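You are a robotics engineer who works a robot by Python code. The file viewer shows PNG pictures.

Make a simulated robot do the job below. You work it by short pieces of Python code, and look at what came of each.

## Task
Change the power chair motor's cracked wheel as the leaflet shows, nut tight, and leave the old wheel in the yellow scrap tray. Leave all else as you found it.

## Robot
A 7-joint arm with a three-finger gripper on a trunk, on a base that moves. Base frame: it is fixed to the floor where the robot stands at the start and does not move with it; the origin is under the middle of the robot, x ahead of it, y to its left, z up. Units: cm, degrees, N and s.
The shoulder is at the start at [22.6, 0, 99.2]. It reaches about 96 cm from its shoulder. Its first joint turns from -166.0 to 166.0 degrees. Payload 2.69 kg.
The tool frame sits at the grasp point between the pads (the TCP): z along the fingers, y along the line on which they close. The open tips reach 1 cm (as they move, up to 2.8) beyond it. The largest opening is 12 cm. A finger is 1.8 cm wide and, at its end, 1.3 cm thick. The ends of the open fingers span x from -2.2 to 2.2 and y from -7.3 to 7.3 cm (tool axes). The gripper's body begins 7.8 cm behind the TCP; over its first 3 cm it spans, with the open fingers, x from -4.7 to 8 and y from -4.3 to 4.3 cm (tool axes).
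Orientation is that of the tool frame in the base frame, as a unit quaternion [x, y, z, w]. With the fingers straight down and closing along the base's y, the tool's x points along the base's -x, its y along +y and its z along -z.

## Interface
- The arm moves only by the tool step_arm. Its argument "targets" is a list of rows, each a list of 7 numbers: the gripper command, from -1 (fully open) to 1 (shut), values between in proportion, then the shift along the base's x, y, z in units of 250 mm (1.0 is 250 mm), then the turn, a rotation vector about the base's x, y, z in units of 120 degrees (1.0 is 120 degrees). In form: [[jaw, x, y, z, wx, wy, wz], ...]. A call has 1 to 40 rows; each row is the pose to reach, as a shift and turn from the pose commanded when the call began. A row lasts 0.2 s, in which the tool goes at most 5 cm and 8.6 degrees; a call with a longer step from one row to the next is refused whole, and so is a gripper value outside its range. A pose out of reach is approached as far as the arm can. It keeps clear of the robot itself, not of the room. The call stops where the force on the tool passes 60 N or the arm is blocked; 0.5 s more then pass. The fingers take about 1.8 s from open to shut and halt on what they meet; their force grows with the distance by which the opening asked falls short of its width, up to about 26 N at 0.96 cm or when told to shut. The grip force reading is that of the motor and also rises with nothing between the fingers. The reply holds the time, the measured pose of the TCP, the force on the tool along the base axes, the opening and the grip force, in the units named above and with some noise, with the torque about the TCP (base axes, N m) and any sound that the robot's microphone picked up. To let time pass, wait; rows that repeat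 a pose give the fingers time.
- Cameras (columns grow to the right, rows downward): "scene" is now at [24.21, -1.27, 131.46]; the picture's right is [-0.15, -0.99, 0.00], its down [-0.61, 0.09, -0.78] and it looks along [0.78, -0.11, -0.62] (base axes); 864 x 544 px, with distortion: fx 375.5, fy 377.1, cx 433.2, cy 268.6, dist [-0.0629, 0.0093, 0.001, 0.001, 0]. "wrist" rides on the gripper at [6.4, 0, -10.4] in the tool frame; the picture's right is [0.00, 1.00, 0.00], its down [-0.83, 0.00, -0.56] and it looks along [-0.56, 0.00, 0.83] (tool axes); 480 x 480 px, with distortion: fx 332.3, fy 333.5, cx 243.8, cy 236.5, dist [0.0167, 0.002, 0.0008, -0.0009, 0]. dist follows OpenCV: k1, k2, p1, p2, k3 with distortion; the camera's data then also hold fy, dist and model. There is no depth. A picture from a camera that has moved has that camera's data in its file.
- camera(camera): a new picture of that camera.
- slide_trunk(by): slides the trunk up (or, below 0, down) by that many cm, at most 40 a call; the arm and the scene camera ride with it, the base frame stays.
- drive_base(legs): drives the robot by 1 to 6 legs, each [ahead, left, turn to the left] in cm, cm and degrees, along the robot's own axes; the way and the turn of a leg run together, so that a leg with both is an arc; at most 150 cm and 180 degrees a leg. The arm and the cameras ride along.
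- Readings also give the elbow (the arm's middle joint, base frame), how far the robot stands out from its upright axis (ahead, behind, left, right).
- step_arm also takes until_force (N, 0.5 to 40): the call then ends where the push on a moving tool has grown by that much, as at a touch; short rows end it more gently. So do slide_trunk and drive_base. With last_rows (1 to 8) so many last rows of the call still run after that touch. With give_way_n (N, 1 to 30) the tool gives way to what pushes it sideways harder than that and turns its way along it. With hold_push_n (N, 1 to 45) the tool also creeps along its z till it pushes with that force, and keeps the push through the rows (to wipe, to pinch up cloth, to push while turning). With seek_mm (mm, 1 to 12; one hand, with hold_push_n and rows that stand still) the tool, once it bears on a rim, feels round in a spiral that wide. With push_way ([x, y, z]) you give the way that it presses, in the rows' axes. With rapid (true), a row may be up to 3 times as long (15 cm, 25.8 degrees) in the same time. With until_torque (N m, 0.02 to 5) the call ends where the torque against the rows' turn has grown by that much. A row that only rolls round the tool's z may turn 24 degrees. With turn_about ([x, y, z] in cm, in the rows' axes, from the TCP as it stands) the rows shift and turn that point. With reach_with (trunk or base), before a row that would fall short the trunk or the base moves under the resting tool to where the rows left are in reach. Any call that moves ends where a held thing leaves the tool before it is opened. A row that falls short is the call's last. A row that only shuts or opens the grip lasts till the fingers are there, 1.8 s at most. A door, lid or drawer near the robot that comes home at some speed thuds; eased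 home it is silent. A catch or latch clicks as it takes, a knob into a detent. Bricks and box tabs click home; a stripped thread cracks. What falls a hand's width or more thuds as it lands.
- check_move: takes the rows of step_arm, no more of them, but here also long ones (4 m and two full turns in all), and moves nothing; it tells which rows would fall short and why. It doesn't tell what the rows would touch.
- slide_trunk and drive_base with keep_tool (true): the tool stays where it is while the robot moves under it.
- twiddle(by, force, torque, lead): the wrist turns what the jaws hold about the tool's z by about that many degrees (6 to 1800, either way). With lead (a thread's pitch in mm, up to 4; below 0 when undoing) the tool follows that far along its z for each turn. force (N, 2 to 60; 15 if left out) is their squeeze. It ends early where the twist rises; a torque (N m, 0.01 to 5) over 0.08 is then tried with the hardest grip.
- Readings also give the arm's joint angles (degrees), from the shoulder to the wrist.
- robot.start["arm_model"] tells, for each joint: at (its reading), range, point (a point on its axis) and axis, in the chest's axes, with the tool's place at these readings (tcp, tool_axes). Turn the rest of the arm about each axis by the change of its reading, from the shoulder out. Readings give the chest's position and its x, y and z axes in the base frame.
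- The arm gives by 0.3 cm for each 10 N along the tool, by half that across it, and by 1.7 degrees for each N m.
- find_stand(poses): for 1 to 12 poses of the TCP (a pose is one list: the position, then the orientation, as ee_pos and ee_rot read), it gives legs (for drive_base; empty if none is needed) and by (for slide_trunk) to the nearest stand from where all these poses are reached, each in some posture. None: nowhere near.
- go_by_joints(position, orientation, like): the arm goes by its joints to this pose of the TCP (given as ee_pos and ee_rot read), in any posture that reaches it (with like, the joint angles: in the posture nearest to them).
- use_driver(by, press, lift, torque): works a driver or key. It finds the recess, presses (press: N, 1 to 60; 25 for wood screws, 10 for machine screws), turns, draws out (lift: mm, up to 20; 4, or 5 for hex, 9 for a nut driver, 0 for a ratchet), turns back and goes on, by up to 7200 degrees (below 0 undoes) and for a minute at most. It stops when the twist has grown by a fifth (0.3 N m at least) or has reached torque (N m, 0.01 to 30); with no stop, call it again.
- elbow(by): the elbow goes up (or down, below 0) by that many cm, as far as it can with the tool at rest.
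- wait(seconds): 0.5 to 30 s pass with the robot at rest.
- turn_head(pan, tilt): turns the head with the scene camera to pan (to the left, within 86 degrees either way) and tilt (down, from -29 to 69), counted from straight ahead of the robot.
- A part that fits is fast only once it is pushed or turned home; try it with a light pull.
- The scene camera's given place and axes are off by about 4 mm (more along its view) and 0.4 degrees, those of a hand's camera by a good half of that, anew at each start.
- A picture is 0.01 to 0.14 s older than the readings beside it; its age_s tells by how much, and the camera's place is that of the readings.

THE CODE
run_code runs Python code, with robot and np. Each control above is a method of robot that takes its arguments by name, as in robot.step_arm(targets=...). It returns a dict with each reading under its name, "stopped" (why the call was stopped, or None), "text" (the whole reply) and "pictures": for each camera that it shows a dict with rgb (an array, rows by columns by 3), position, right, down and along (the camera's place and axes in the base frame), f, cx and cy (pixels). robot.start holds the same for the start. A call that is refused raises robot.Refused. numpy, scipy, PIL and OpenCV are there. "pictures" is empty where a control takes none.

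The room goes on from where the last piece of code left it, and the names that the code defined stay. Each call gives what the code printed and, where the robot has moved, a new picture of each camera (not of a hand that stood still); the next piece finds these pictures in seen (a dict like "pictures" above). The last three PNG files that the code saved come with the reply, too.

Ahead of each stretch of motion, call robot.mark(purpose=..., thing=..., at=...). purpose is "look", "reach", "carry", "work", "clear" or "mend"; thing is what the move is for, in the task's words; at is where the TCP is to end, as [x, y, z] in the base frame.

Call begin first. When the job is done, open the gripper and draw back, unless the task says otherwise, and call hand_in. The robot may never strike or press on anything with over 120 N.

Request:
begin()

```text
The code runs in /workdir/runs/start0.
clock: 0.0
ee_pos: [41.76, -25.06, 102.15]
ee_rot: [0.0, 1.0, 0.0, 0.0]
wrist_force: [-0.2, 0.8, -0.6]
torque: [0.0, 0.0, 0.0]
opening: 12.01
grip_force: 0.0
joint angles: [-16.9, 111.4, 55.2, 121.8, -127.7, -105.0, -116.9]
elbow: [54.88, 6.3, 114.19]
trunk travel left (down, up): [-56.9, 4.4]
robot x, y, heading: [-0.06, -0.23, 0.1]
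stands out: [62.5, 30.6, 30.6, 33.2]
chest position: [12.65, 0.0, 99.23]
chest axes: [[1.0, 0.0, 0.0], [0.0, 1.0, 0.0], [0.0, 0.0, 1.0]]
head pan, tilt: [-8.4, 38.4]
at 0 s; pictures: scene, wrist
```

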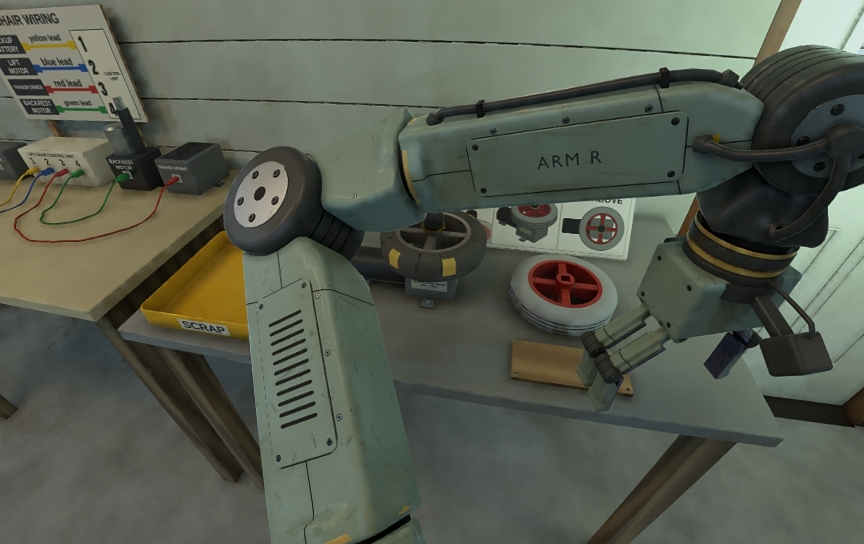

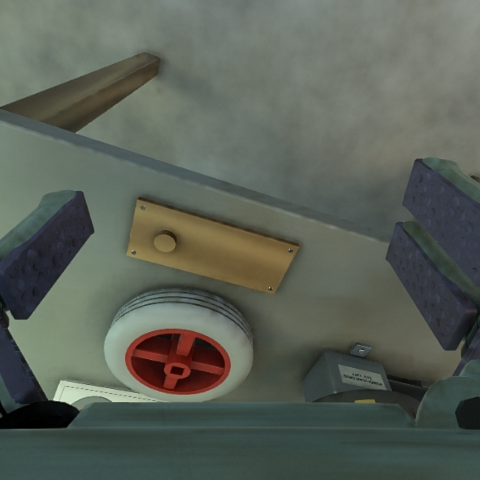

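```python
import numpy as np, cv2
from PIL import Image
s=robot.start
print({k:v for k,v in s.items() if k not in('pictures','text')})
for k,p in s['pictures'].items():
    print(k,{a:b for a,b in p.items() if a!='rgb'})
def save(p,name,box=None,z=2):
    im=Image.fromarray(np.asarray(p['rgb']).astype(np.uint8))
    if box: im=im.crop(box)
    im=im.resize((int(im.width*z),int(im.height*z)),Image.LANCZOS)
    im.save(name)
save(s['pictures']['scene'],'a.png',(340,170,700,420),4)
save(s['pictures']['wrist'],'b.png',None,2)
print([m for m in dir(robot) if not m.startswith('_')])
```

```text
{'stopped': None, 'clock': 0.0, 'ee_pos': [41.76, -25.06, 102.15], 'ee_rot': [0.0, 1.0, 0.0, 0.0], 'wrist_force': [-0.2, 0.8, -0.6], 'torque': [0.0, 0.0, 0.0], 'opening': 12.01, 'grip_force': 0.0, 'joint angles': [-16.9, 111.4, 55.2, 121.8, -127.7, -105.0, -116.9], 'elbow': [54.88, 6.3, 114.19], 'trunk travel left (down, up)': [-56.9, 4.4], 'robot x, y, heading': [-0.06, -0.23, 0.1], 'stands out': [62.5, 30.6, 30.6, 33.2], 'chest position': [12.65, 0.0, 99.23], 'chest axes': [[1.0, 0.0, 0.0], [0.0, 1.0, 0.0], [0.0, 0.0, 1.0]], 'head pan, tilt': [-8.4, 38.4], 'arm_model': {'at': [-16.87, 111.45, 55.21, 121.82, -127.69, -104.97, -116.87], 'range': [[-164.0, 164.0], [-66.0, 124.0], [-147.0, 147.0], [2.0, 147.0], [-164.0, 164.0], [-115.0, 115.0], [-172.0, 172.0]], 'point': [[10.0, 0.0, 10.0], [10.0, 0.0, 0.0], [19.62, 2.92, 3.95], [42.2, 6.74, 15.04], [39.91, -3.95, 20.1], [29.22, -25.05, 26.43], [29.22, -25.05, 19.43]], 'axis': [[0.0, 0.0, -1.0], [0.2902, -0.957, 0.0], [0.8907, 0.2701, 0.3656], [0.4529, -0.459, -0.7643], [-0.4369, -0.8616, 0.2585], [-0.8919, 0.4522, -0.0001], [0.0, -0.0002, -1.0]], 'slides': [False, False, False, False, False, False, False], 'tcp': [29.22, -25.05, 2.89],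 'tool_axes': [[-1.0, 0.0002, 0.0], [0.0002, 1.0, -0.0002], [0.0, -0.0002, -1.0]]}}
scene {'position': array([ 24.21,  -1.27, 131.46]), 'right': array([-0.1454, -0.9894,  0.    ]), 'down': array([-0.6149,  0.0904, -0.7834]), 'along': array([ 0.7751, -0.1139, -0.6215]), 'f': 375.5, 'cx': 433.2, 'cy': 268.6, 'fy': 377.1, 'dist': array([-0.0629,  0.0093,  0.001 ,  0.001 ,  0.    ]), 'model': 'radial', 'age_s': 0.034}
wrist {'position': array([ 35.39, -25.05, 112.56]), 'right': array([-3.3e-03,  1.0e+00, -3.0e-04]), 'down': array([0.8314, 0.003 , 0.5555]), 'along': array([ 0.5555,  0.0015, -0.8315]), 'f': 332.3, 'cx': 243.8, 'cy': 236.5, 'fy': 333.5, 'dist': array([ 0.0167,  0.002 ,  0.0008, -0.0009,  0.    ]), 'model': 'radial', 'age_s': 0.029}
['Refused', 'start']
at 0 s; pictures: a.png, b.png
```

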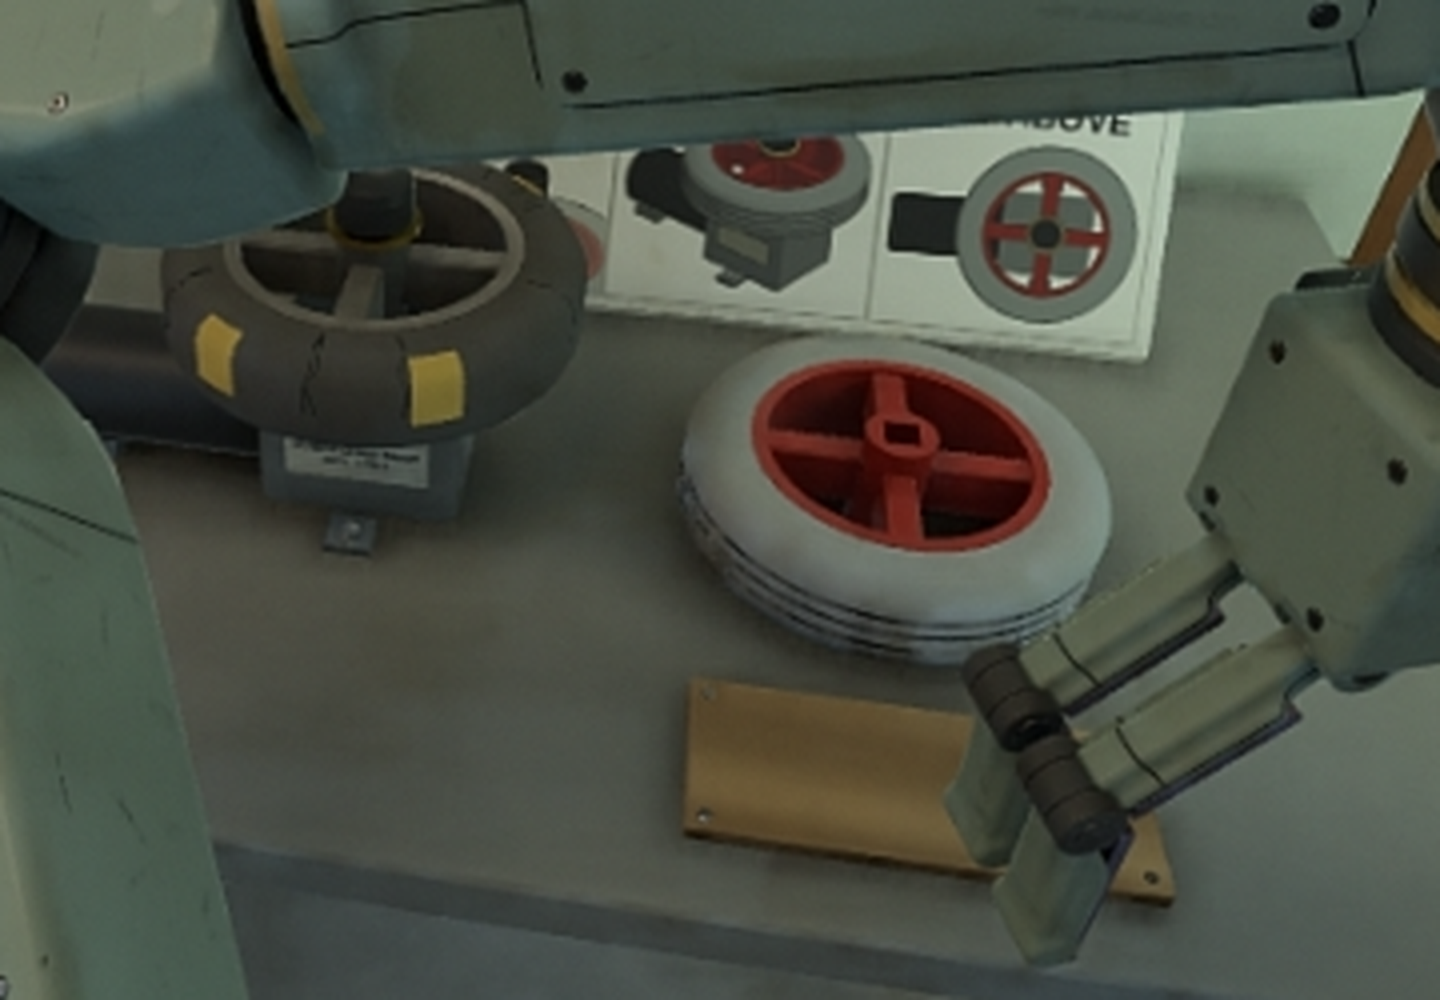

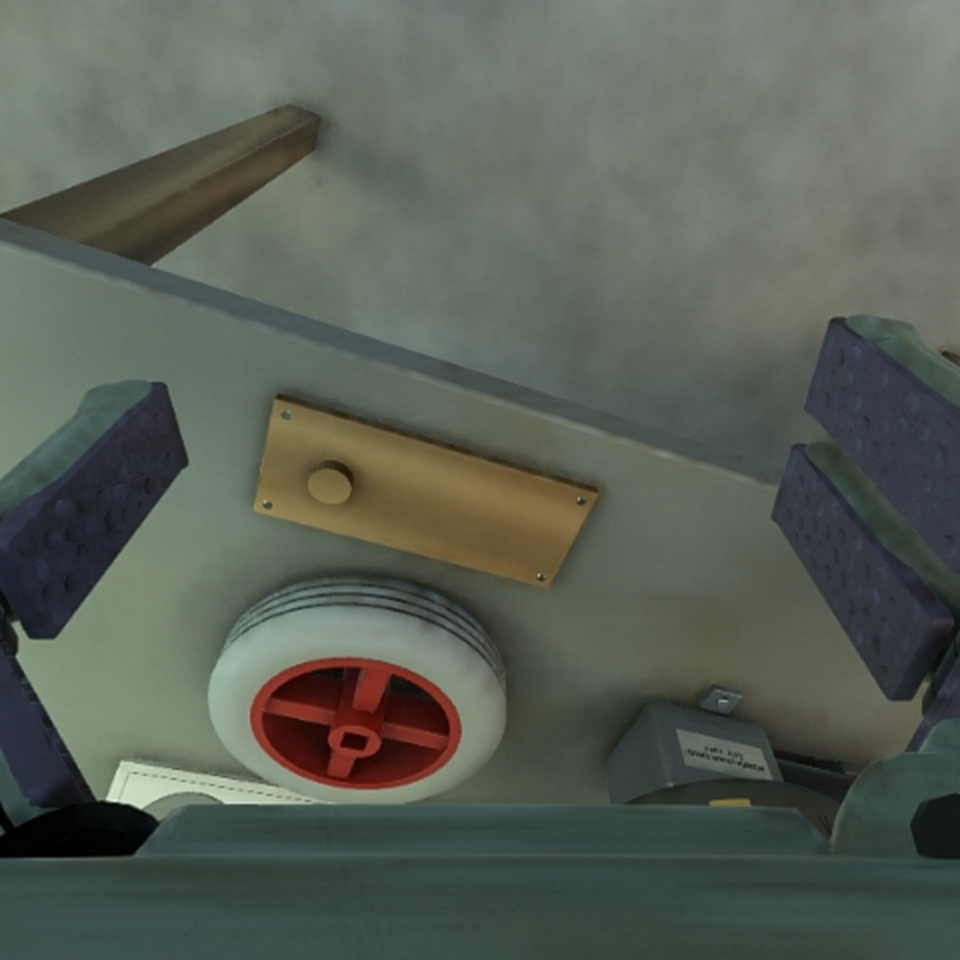

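```python
from scipy.spatial.transform import Rotation as Rot
np.set_printoptions(precision=2,suppress=True)
def K(p): return np.array([[p['f'],0,p['cx']],[0,p.get('fy',p['f']),p['cy']],[0,0,1.]])
def ray(p,u,v):
    n=cv2.undistortPoints(np.array([[[u,v]]],float),K(p),np.array(p['dist'],float))[0,0]
    d=n[0]*np.array(p['right'])+n[1]*np.array(p['down'])+np.array(p['along'])
    return np.array(p['position'],float),d/np.linalg.norm(d)
def onz(p,u,v,z):
    o,d=ray(p,u,v); return o+d*(z-o[2])/d[2]
def tri(*obs):
    A=np.zeros((3,3));b=np.zeros(3);rs=[]
    for p,u,v in obs:
        o,d=ray(p,u,v);M=np.eye(3)-np.outer(d,d);A+=M;b+=M@o;rs.append((o,M))
    X=np.linalg.solve(A,b)
    return X,[round(float(np.linalg.norm(M@(X-o))),2) for o,M in rs]
def proj(p,X):
    X=np.atleast_2d(X).astype(float)-np.array(p['position'])
    c=np.stack([X@np.array(p['right']),X@np.array(p['down']),X@np.array(p['along'])],1)
    return cv2.projectPoints(c,np.zeros(3),np.zeros(3),K(p),np.array(p['dist'],float))[0][:,0]
def zz(x,y,box,z): return (box[0]+(x+.5)/z-.5,box[1]+(y+.5)/z-.5)
S0=s['pictures']['scene'];W0=s['pictures']['wrist']
for n,a,b in [('fl',(708,693),(541,577)),('nl',(703,815),(581,501)),('nr',(1150,877),(286,414)),('hub',(902,433),(354,741)),('foot',(350,528),(722,699)),('leaf',(1146,360),(122,761))]:
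    print(n,tri((S0,*zz(*a,(340,170),4)),(W0,*zz(*b,(0,0),2))))
```

```text
fl (array([ 64.12, -21.65,  81.4 ]), [0.1, 0.1])
nl (array([ 58.28, -19.57,  81.23]), [0.05, 0.05])
nr (array([ 52.38, -35.63,  81.73]), [0.09, 0.09])
hub (array([ 74.04, -33.72,  86.2 ]), [0.16, 0.16])
foot (array([76.63, -7.74, 81.06]), [0.3, 0.3])
leaf (array([ 83.56, -53.75,  81.28]), [0.13, 0.13])
at 0 s; pictures: none, as the robot has not moved
```

```python
o,d=ray(S0,434,222)
print([o+d*(x-o[0])/d[0] for x in (80,83,86)])
last=dict(s)
def upd(r,show=True):
    global last
    last=r
    if show: print({k:r[k] for k in ('stopped','clock','ee_pos','ee_rot','wrist_force','torque','opening','grip_force','joint angles','elbow') if k in r})
    return r
def Rdown(yaw=0,):
    return Rot.from_euler('z',yaw,degrees=True)*Rot.from_quat([0,1,0,0])
def jawof(op): return float(np.clip(1-op/6,-1,1))
JAW=-1.
def cur(): return np.array(last['ee_pos'],float),Rot.from_quat(last['ee_rot'])
def mkrows(way,step=3.5,astep=7.5,p0=None,R0=None,j0=None,blend=True):
    # way: list of (pos,R,jaw); polyline with rounded corners and eased ends
    if p0 is None: p0,R0=cur()
    if j0 is None: j0=JAW
    P=[np.r_[j0,0,0,0,0,0,0.]]
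    for p,R,j in way:
        rv=P[-1][4:] if R is None else (R*R0.inv()).as_rotvec(degrees=True)
        P.append(np.r_[P[-1][0] if j is None else j,np.array(p,float)-p0,rv])
    P=np.array(P)
    L=[max(np.linalg.norm(b[1:4]-a[1:4])/step,np.linalg.norm(b[4:]-a[4:])/astep,1e-3) for a,b in zip(P[:-1],P[1:])]
    T=np.r_[0,np.cumsum(L)]
    n=int(np.ceil(T[-1]))+2
    w=np.ones(n)
    if n>=4: w[0]=w[-1]=.35;w[1]=w[-2]=.75
    t=np.cumsum(w)/w.sum()*T[-1]
    Q=np.array([np.interp(t,T,P[:,k]) for k in range(7)]).T
    if blend and len(way)>1 and n>4:
        Q2=Q.copy();Q2[1:-1]=.25*Q[:-2]+.5*Q[1:-1]+.25*Q[2:];Q=Q2
    Q[:,1:4]/=25;Q[:,4:]/=120
    return Q.tolist()
def go(way,step=3.5,astep=7.5,show=True,blend=True,**kw):
    global JAW
    rows=mkrows(way,step,astep,blend=blend)
    r=robot.step_arm(targets=rows,**kw);JAW=rows[-1][0]
    return upd(r,show)
way=[([70,-27,105],Rdown(-12),-1)]
print(robot.check_move(targets=mkrows(way))['text'])
robot.mark(purpose='look',thing='leaflet',at=way[-1][0])
r=go(way)
W1=robot.camera(camera='wrist')['pictures']['wrist'];S1=robot.camera(camera='scene')['pictures']['scene']
im=Image.fromarray(W1['rgb']).rotate(180).resize((1440,1440),Image.LANCZOS);im.save('a.png')
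```

```text
[array([80.  , -9.61, 97.07]), array([ 83.  , -10.06,  95.22]), array([ 86.  , -10.51,  93.37])]
every row is in reach
{'stopped': None, 'clock': 2.6, 'ee_pos': [70.15, -27.0, 104.88], 'ee_rot': [0.105, 0.994, 0.001, -0.001], 'wrist_force': [-0.5, 0.1, -0.2], 'torque': [0.0, 0.04, -0.03], 'opening': 12.01, 'grip_force': 0.1, 'joint angles': [-10.4, 112.0, 72.0, 73.4, -107.5, -112.6, -58.0], 'elbow': [55.66, 2.56, 113.37]}
at 3 s; pictures: scene, wrist, a.png
```

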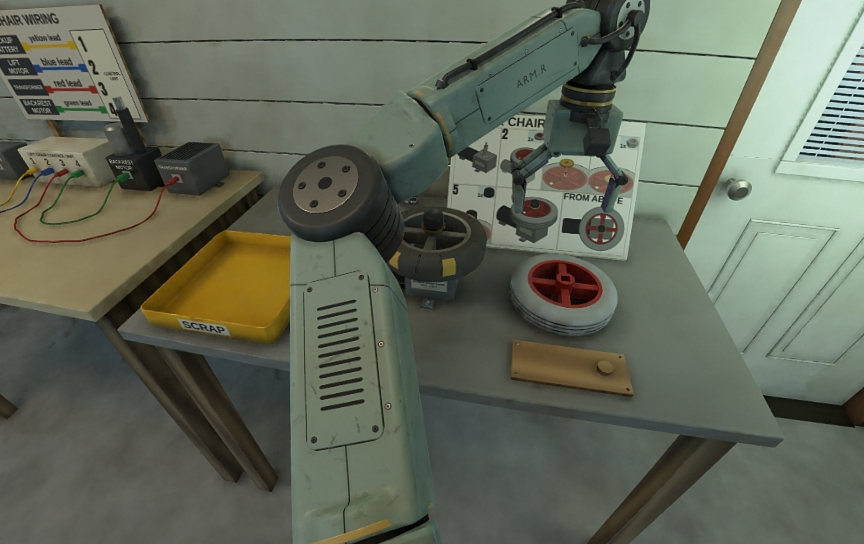

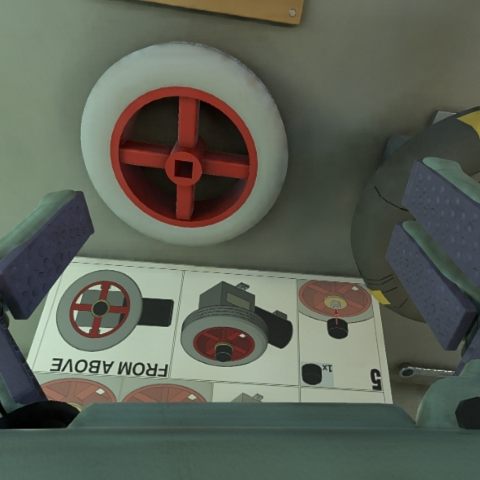

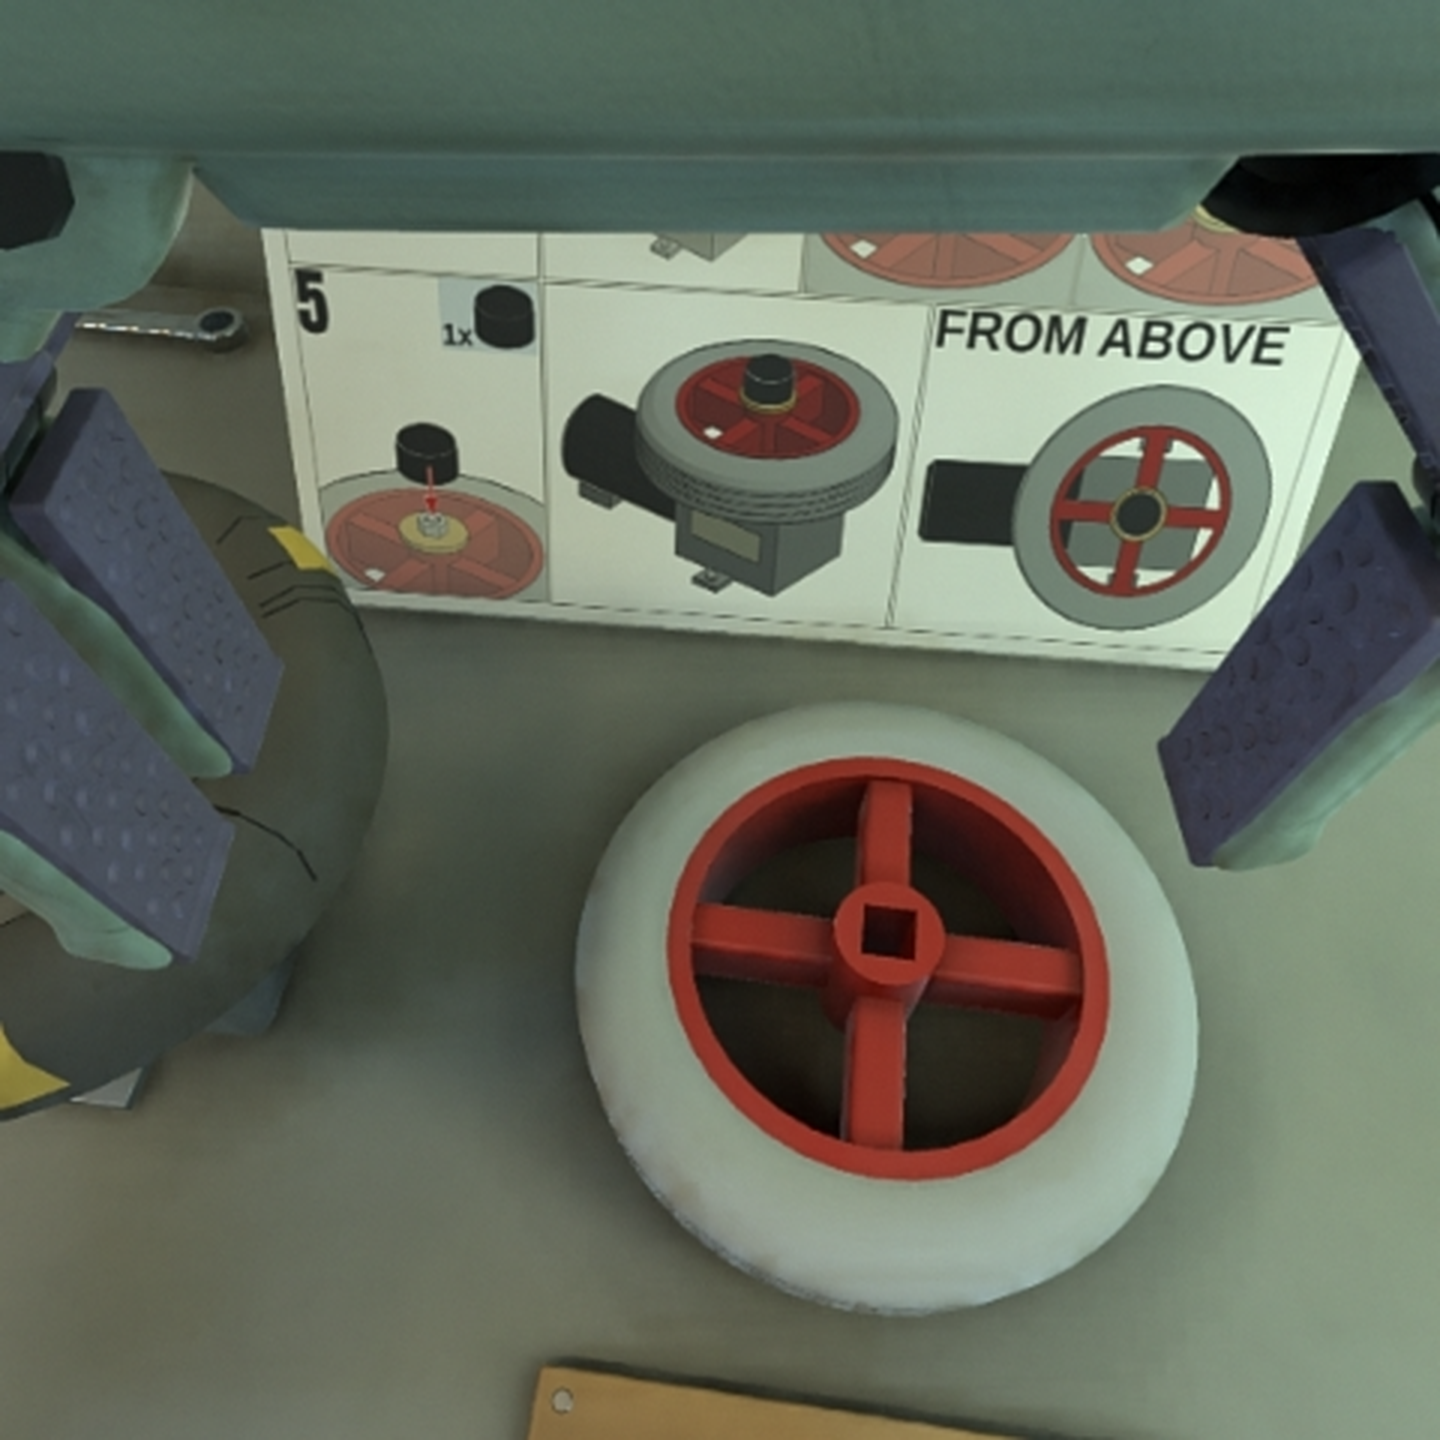

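```python
def stack(cam,n=6):
    ps=[robot.camera(camera=cam)['pictures'][cam] for i in range(n)]
    p=dict(ps[-1]);p['rgb']=np.mean([q['rgb'].astype(float) for q in ps],0)
    for k in('position','right','down','along'): p[k]=np.mean([q[k] for q in ps],0)
    return p
S1=stack('scene');W1=stack('wrist')
save(S1,'a.png',(430,100,660,275),6)
save(S1,'b.png',(370,180,520,320),8)
save(W1,'c.png',(380,340,480,400),8)
print(robot.camera(camera='scene')['clock'] if 'clock' in robot.camera(camera='scene') else None)
```

```text
None
at 3 s; pictures: a.png, b.png, c.png
```

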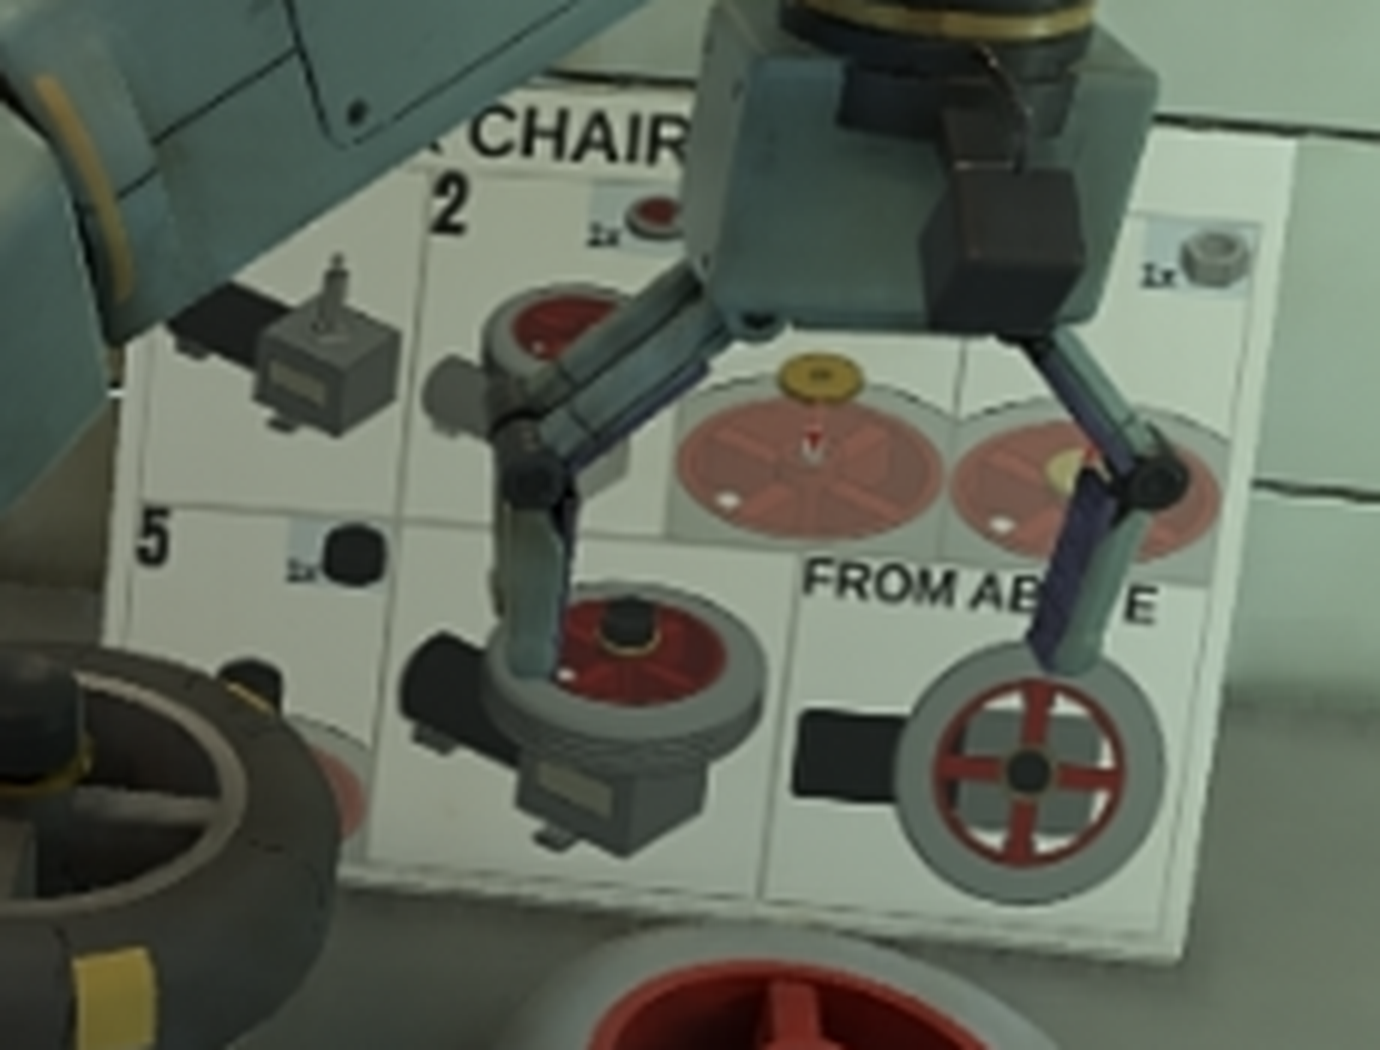

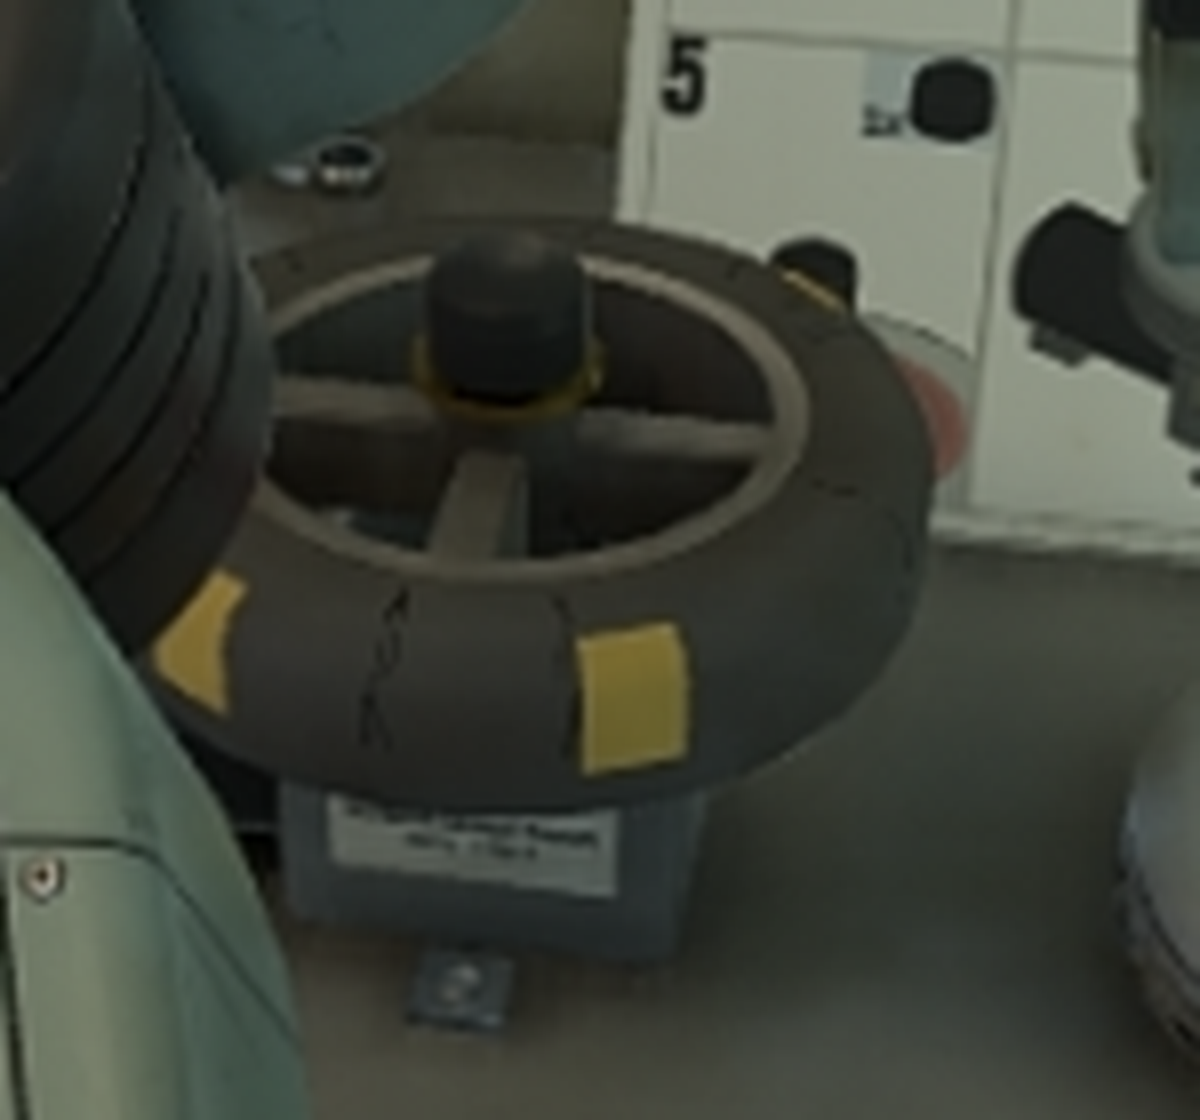

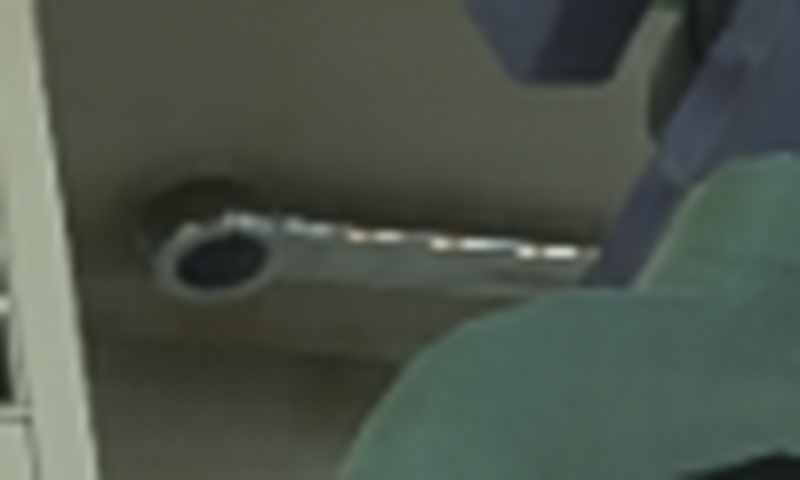

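```python
way=[([82.5,-10,103.5],Rdown(-20),jawof(6.5))]
print(robot.check_move(targets=mkrows(way))['text'])
robot.mark(purpose='reach',thing='cap over the nut',at=way[-1][0])
r=go(way)
S2=stack('scene');W2=stack('wrist')
save(W2,'a.png',None,3)
save(S2,'b.png',(430,100,660,275),6)
```

```text
every row is in reach
{'stopped': None, 'clock': 4.8, 'ee_pos': [82.36, -10.01, 103.57], 'ee_rot': [0.171, 0.985, 0.0, -0.001], 'wrist_force': [-0.4, 0.7, 0.1], 'torque': [-0.02, 0.01, -0.01], 'opening': 6.47, 'grip_force': 0.0, 'joint angles': [-20.6, 109.6, 73.9, 56.5, -98.7, -113.8, -20.9], 'elbow': [55.23, 8.77, 111.97]}
at 5 s; pictures: scene, wrist, a.png, b.png
```

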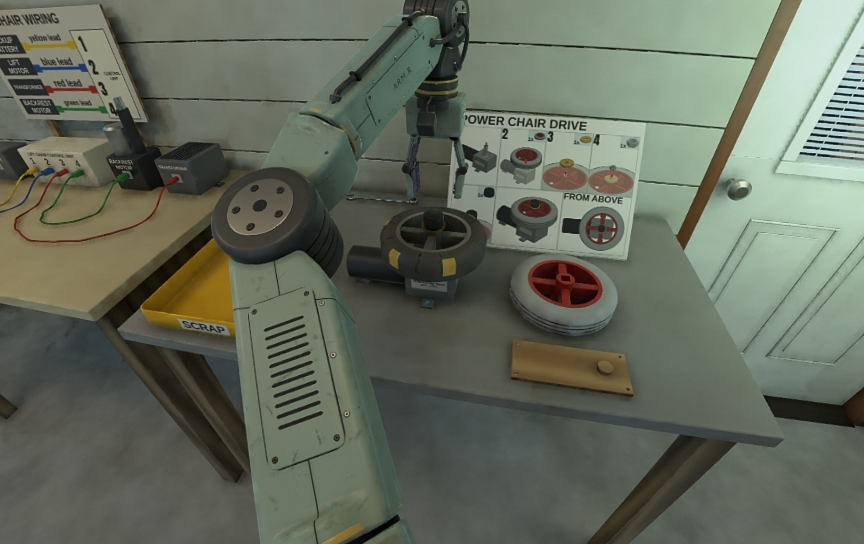

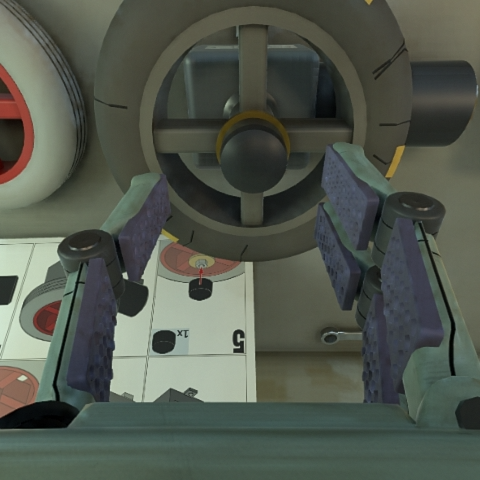

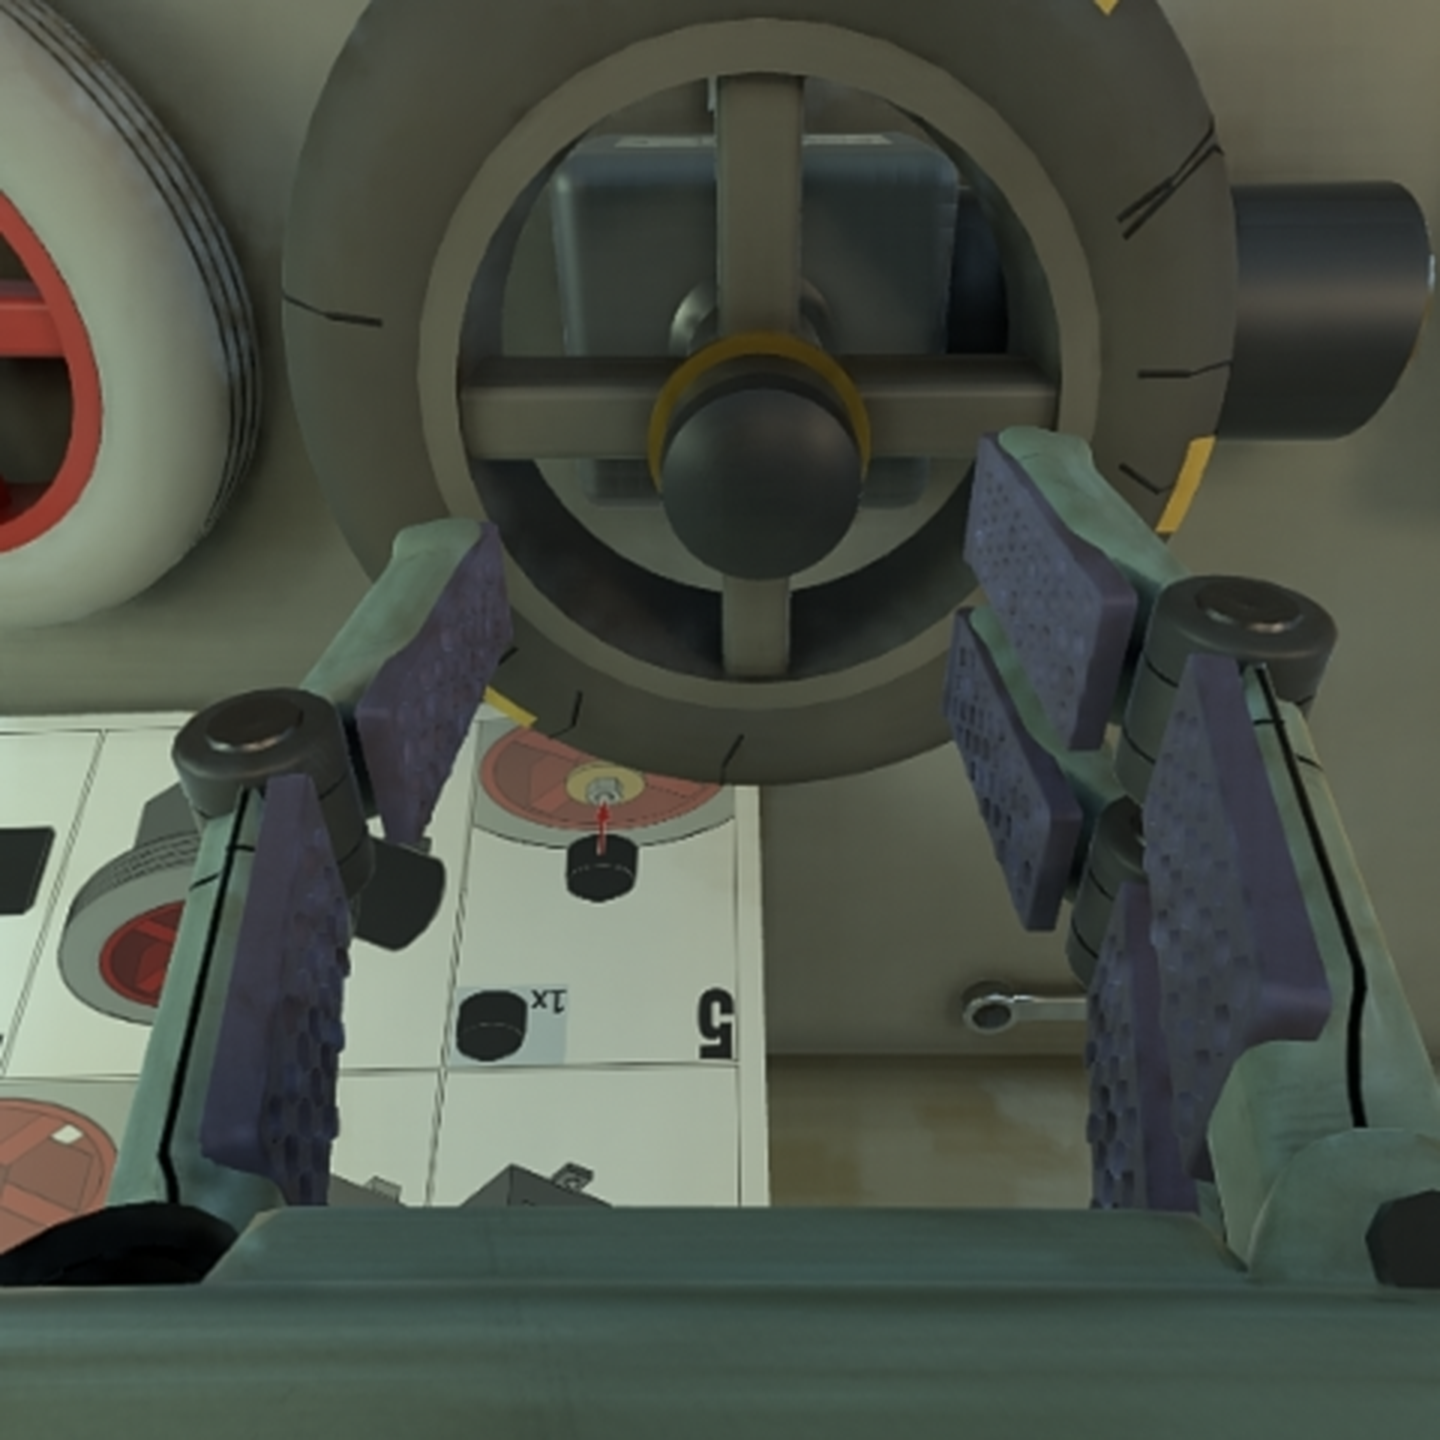

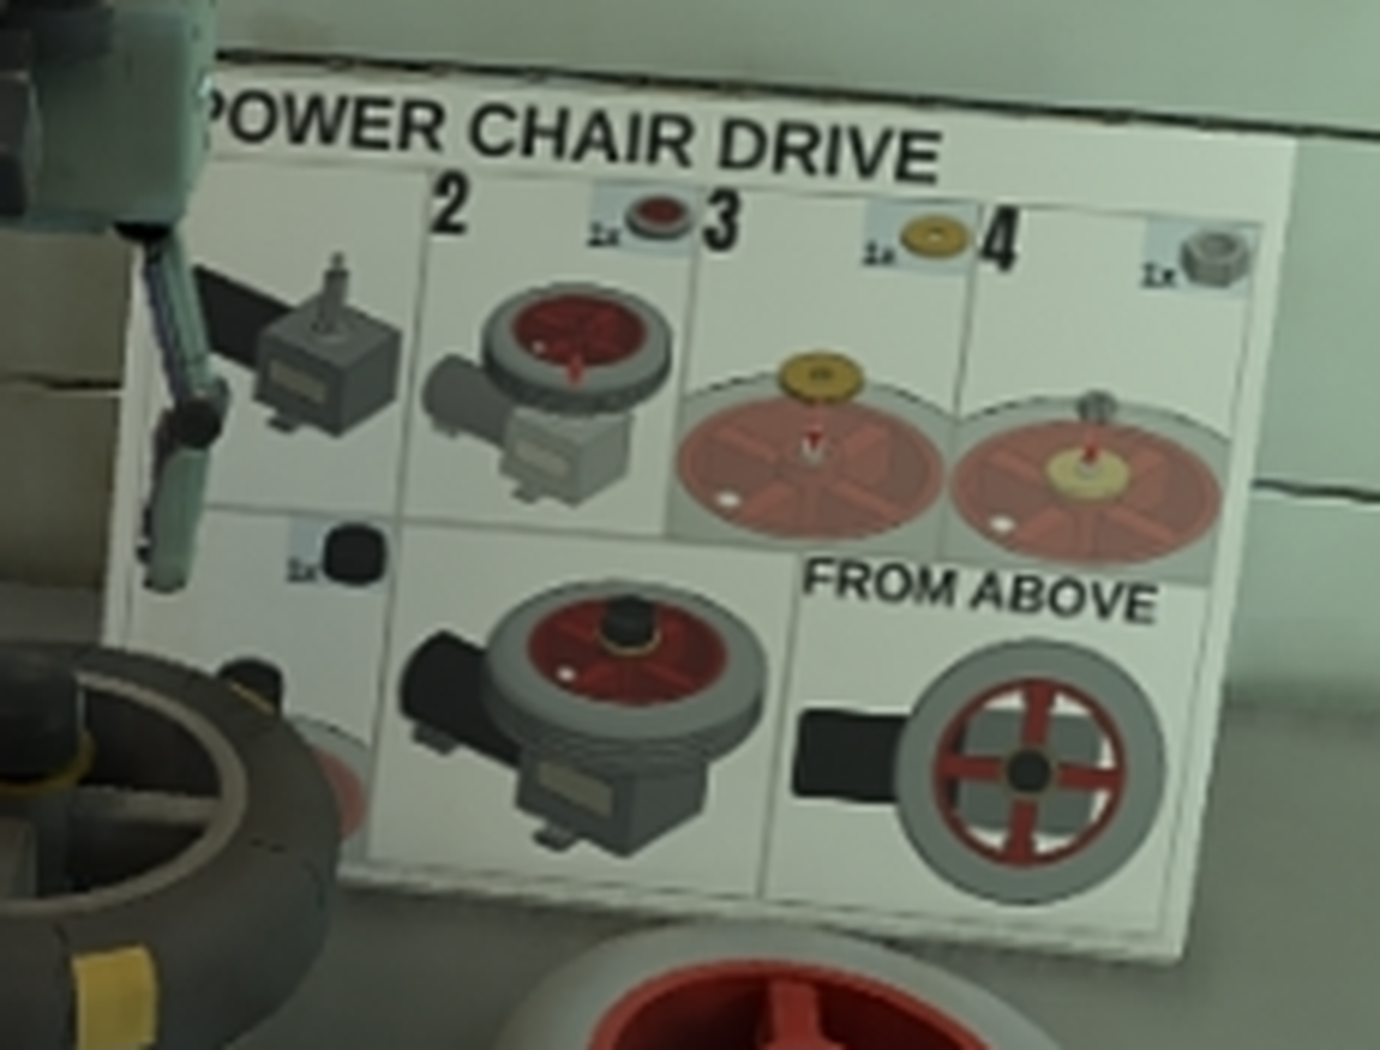

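```python
from scipy.optimize import least_squares
from scipy.ndimage import map_coordinates, gaussian_filter
def fitc(obs,x0,fixz=None,fixr=None):
    rays=[ray(p,u,v) for p,pts in obs for u,v in pts]
    O=np.array([a for a,b in rays]);D=np.array([b for a,b in rays])
    def f(x):
        z=x[2] if fixz is None else fixz; r=x[3] if fixr is None else fixr
        X=O+D*((z-O[:,2])/D[:,2])[:,None]
        return np.hypot(X[:,0]-x[0],X[:,1]-x[1])-r
    q=least_squares(f,x0,loss='soft_l1',f_scale=.03)
    x=q.x.copy()
    if fixz is not None:x[2]=fixz
    if fixr is not None:x[3]=fixr
    return x,round(float(np.median(abs(q.fun))),3)
def circ(c,ang=None):
    a=np.radians(np.arange(0,360,5) if ang is None else np.array(ang,float))
    return np.c_[c[0]+c[3]*np.cos(a),c[1]+c[3]*np.sin(a),np.full(len(a),c[2])]
def edges(p,c,ang=None,w=2.5):
    im=gaussian_filter(np.asarray(p['rgb'],float),(.6,.6,0))
    a=proj(p,circ(c,ang));c2=np.array(c,float);c2[3]*=1.02;b=proj(p,circ(c2,ang))
    out=[]
    for u,v in zip(a,b):
        n=(v-u)/np.linalg.norm(v-u);t=np.arange(-w,w+.01,.1);P=u+t[:,None]*n
        pr=np.stack([map_coordinates(im[...,k],[P[:,1],P[:,0]],order=3,prefilter=False) for k in range(3)],1)
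        g=np.linalg.norm(np.gradient(pr,axis=0),axis=1);i=g.argmax()
        if 0<i<len(t)-1 and 1<P[i,0]<im.shape[1]-2 and 1<P[i,1]<im.shape[0]-2: out.append(P[i])
    return out
def over(p,name,box,z,cs=(),pts=(),gain=1.):
    im=Image.fromarray(np.clip(np.asarray(p['rgb'],float)*gain,0,255).astype(np.uint8)).crop(box)
    im=np.array(im.resize((int(im.width*z),int(im.height*z)),Image.BICUBIC))
    T=lambda q:(int(round((q[0]-box[0]+.5)*z-.5)),int(round((q[1]-box[1]+.5)*z-.5)))
    for c in cs:
        for q in proj(p,circ(c)): cv2.circle(im,T(q),1,(0,255,0),-1)
    for X in pts: cv2.drawMarker(im,T(proj(p,X)[0]),(255,0,255),cv2.MARKER_CROSS,14,1)
    Image.fromarray(im).save(name)
Z=lambda pts,box,z:[zz(x,y,box,z) for x,y in pts]
bS=(370,180)
rim,e=fitc([(W2,Z([(760,17),(419,370),(1100,370),(760,709)],(0,0),3)),(S1,Z([(808,410),(500,584),(620,262),(400,260),(300,530),(700,535)],bS,8))],[83,-10,94,5]);print(rim,e)
rim,e=fitc([(W2,edges(W2,rim)),(S2,edges(S2,rim,w=1.2))],rim);print('rim out',rim,e)
ri=rim.copy();ri[3]*=.885
ri,e=fitc([(W2,edges(W2,ri)),(S2,edges(S2,ri,w=1.2))],ri);print('rim in',ri,e)
wa,e=fitc([(W2,Z([(760,333),(648,445),(872,445),(680,367),(840,367)],(0,0),3)),(S1,Z([(414,362),(606,365),(510,418),(440,400),(580,402)],bS,8))],[83,-10,94,2]);print('washer',wa,e)
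ct,e=fitc([(W2,Z([(760,388),(663,485),(861,485),(760,580)],(0,0),3)),(S1,Z([(428,285),(588,285),(508,330)],bS,8))],[83,-10,96,1.5]);print('cap',ct,e)
over(W2,'a.png',(120,0,380,260),5,[rim,ri,wa,ct],gain=1.6)
over(S2,'b.png',(380,190,490,290),10,[rim,ri,wa,ct],gain=2)
```

```text
[82.78 -9.74 93.77  6.94] 0.052
rim out [82.72 -9.81 93.74  6.99] 0.037
rim in [82.7  -9.81 93.73  6.2 ] 0.032
washer [82.99 -9.79 94.64  2.33] 0.062
cap [82.88 -9.72 96.69  1.81] 0.078
at 5 s; pictures: a.png, b.png
```

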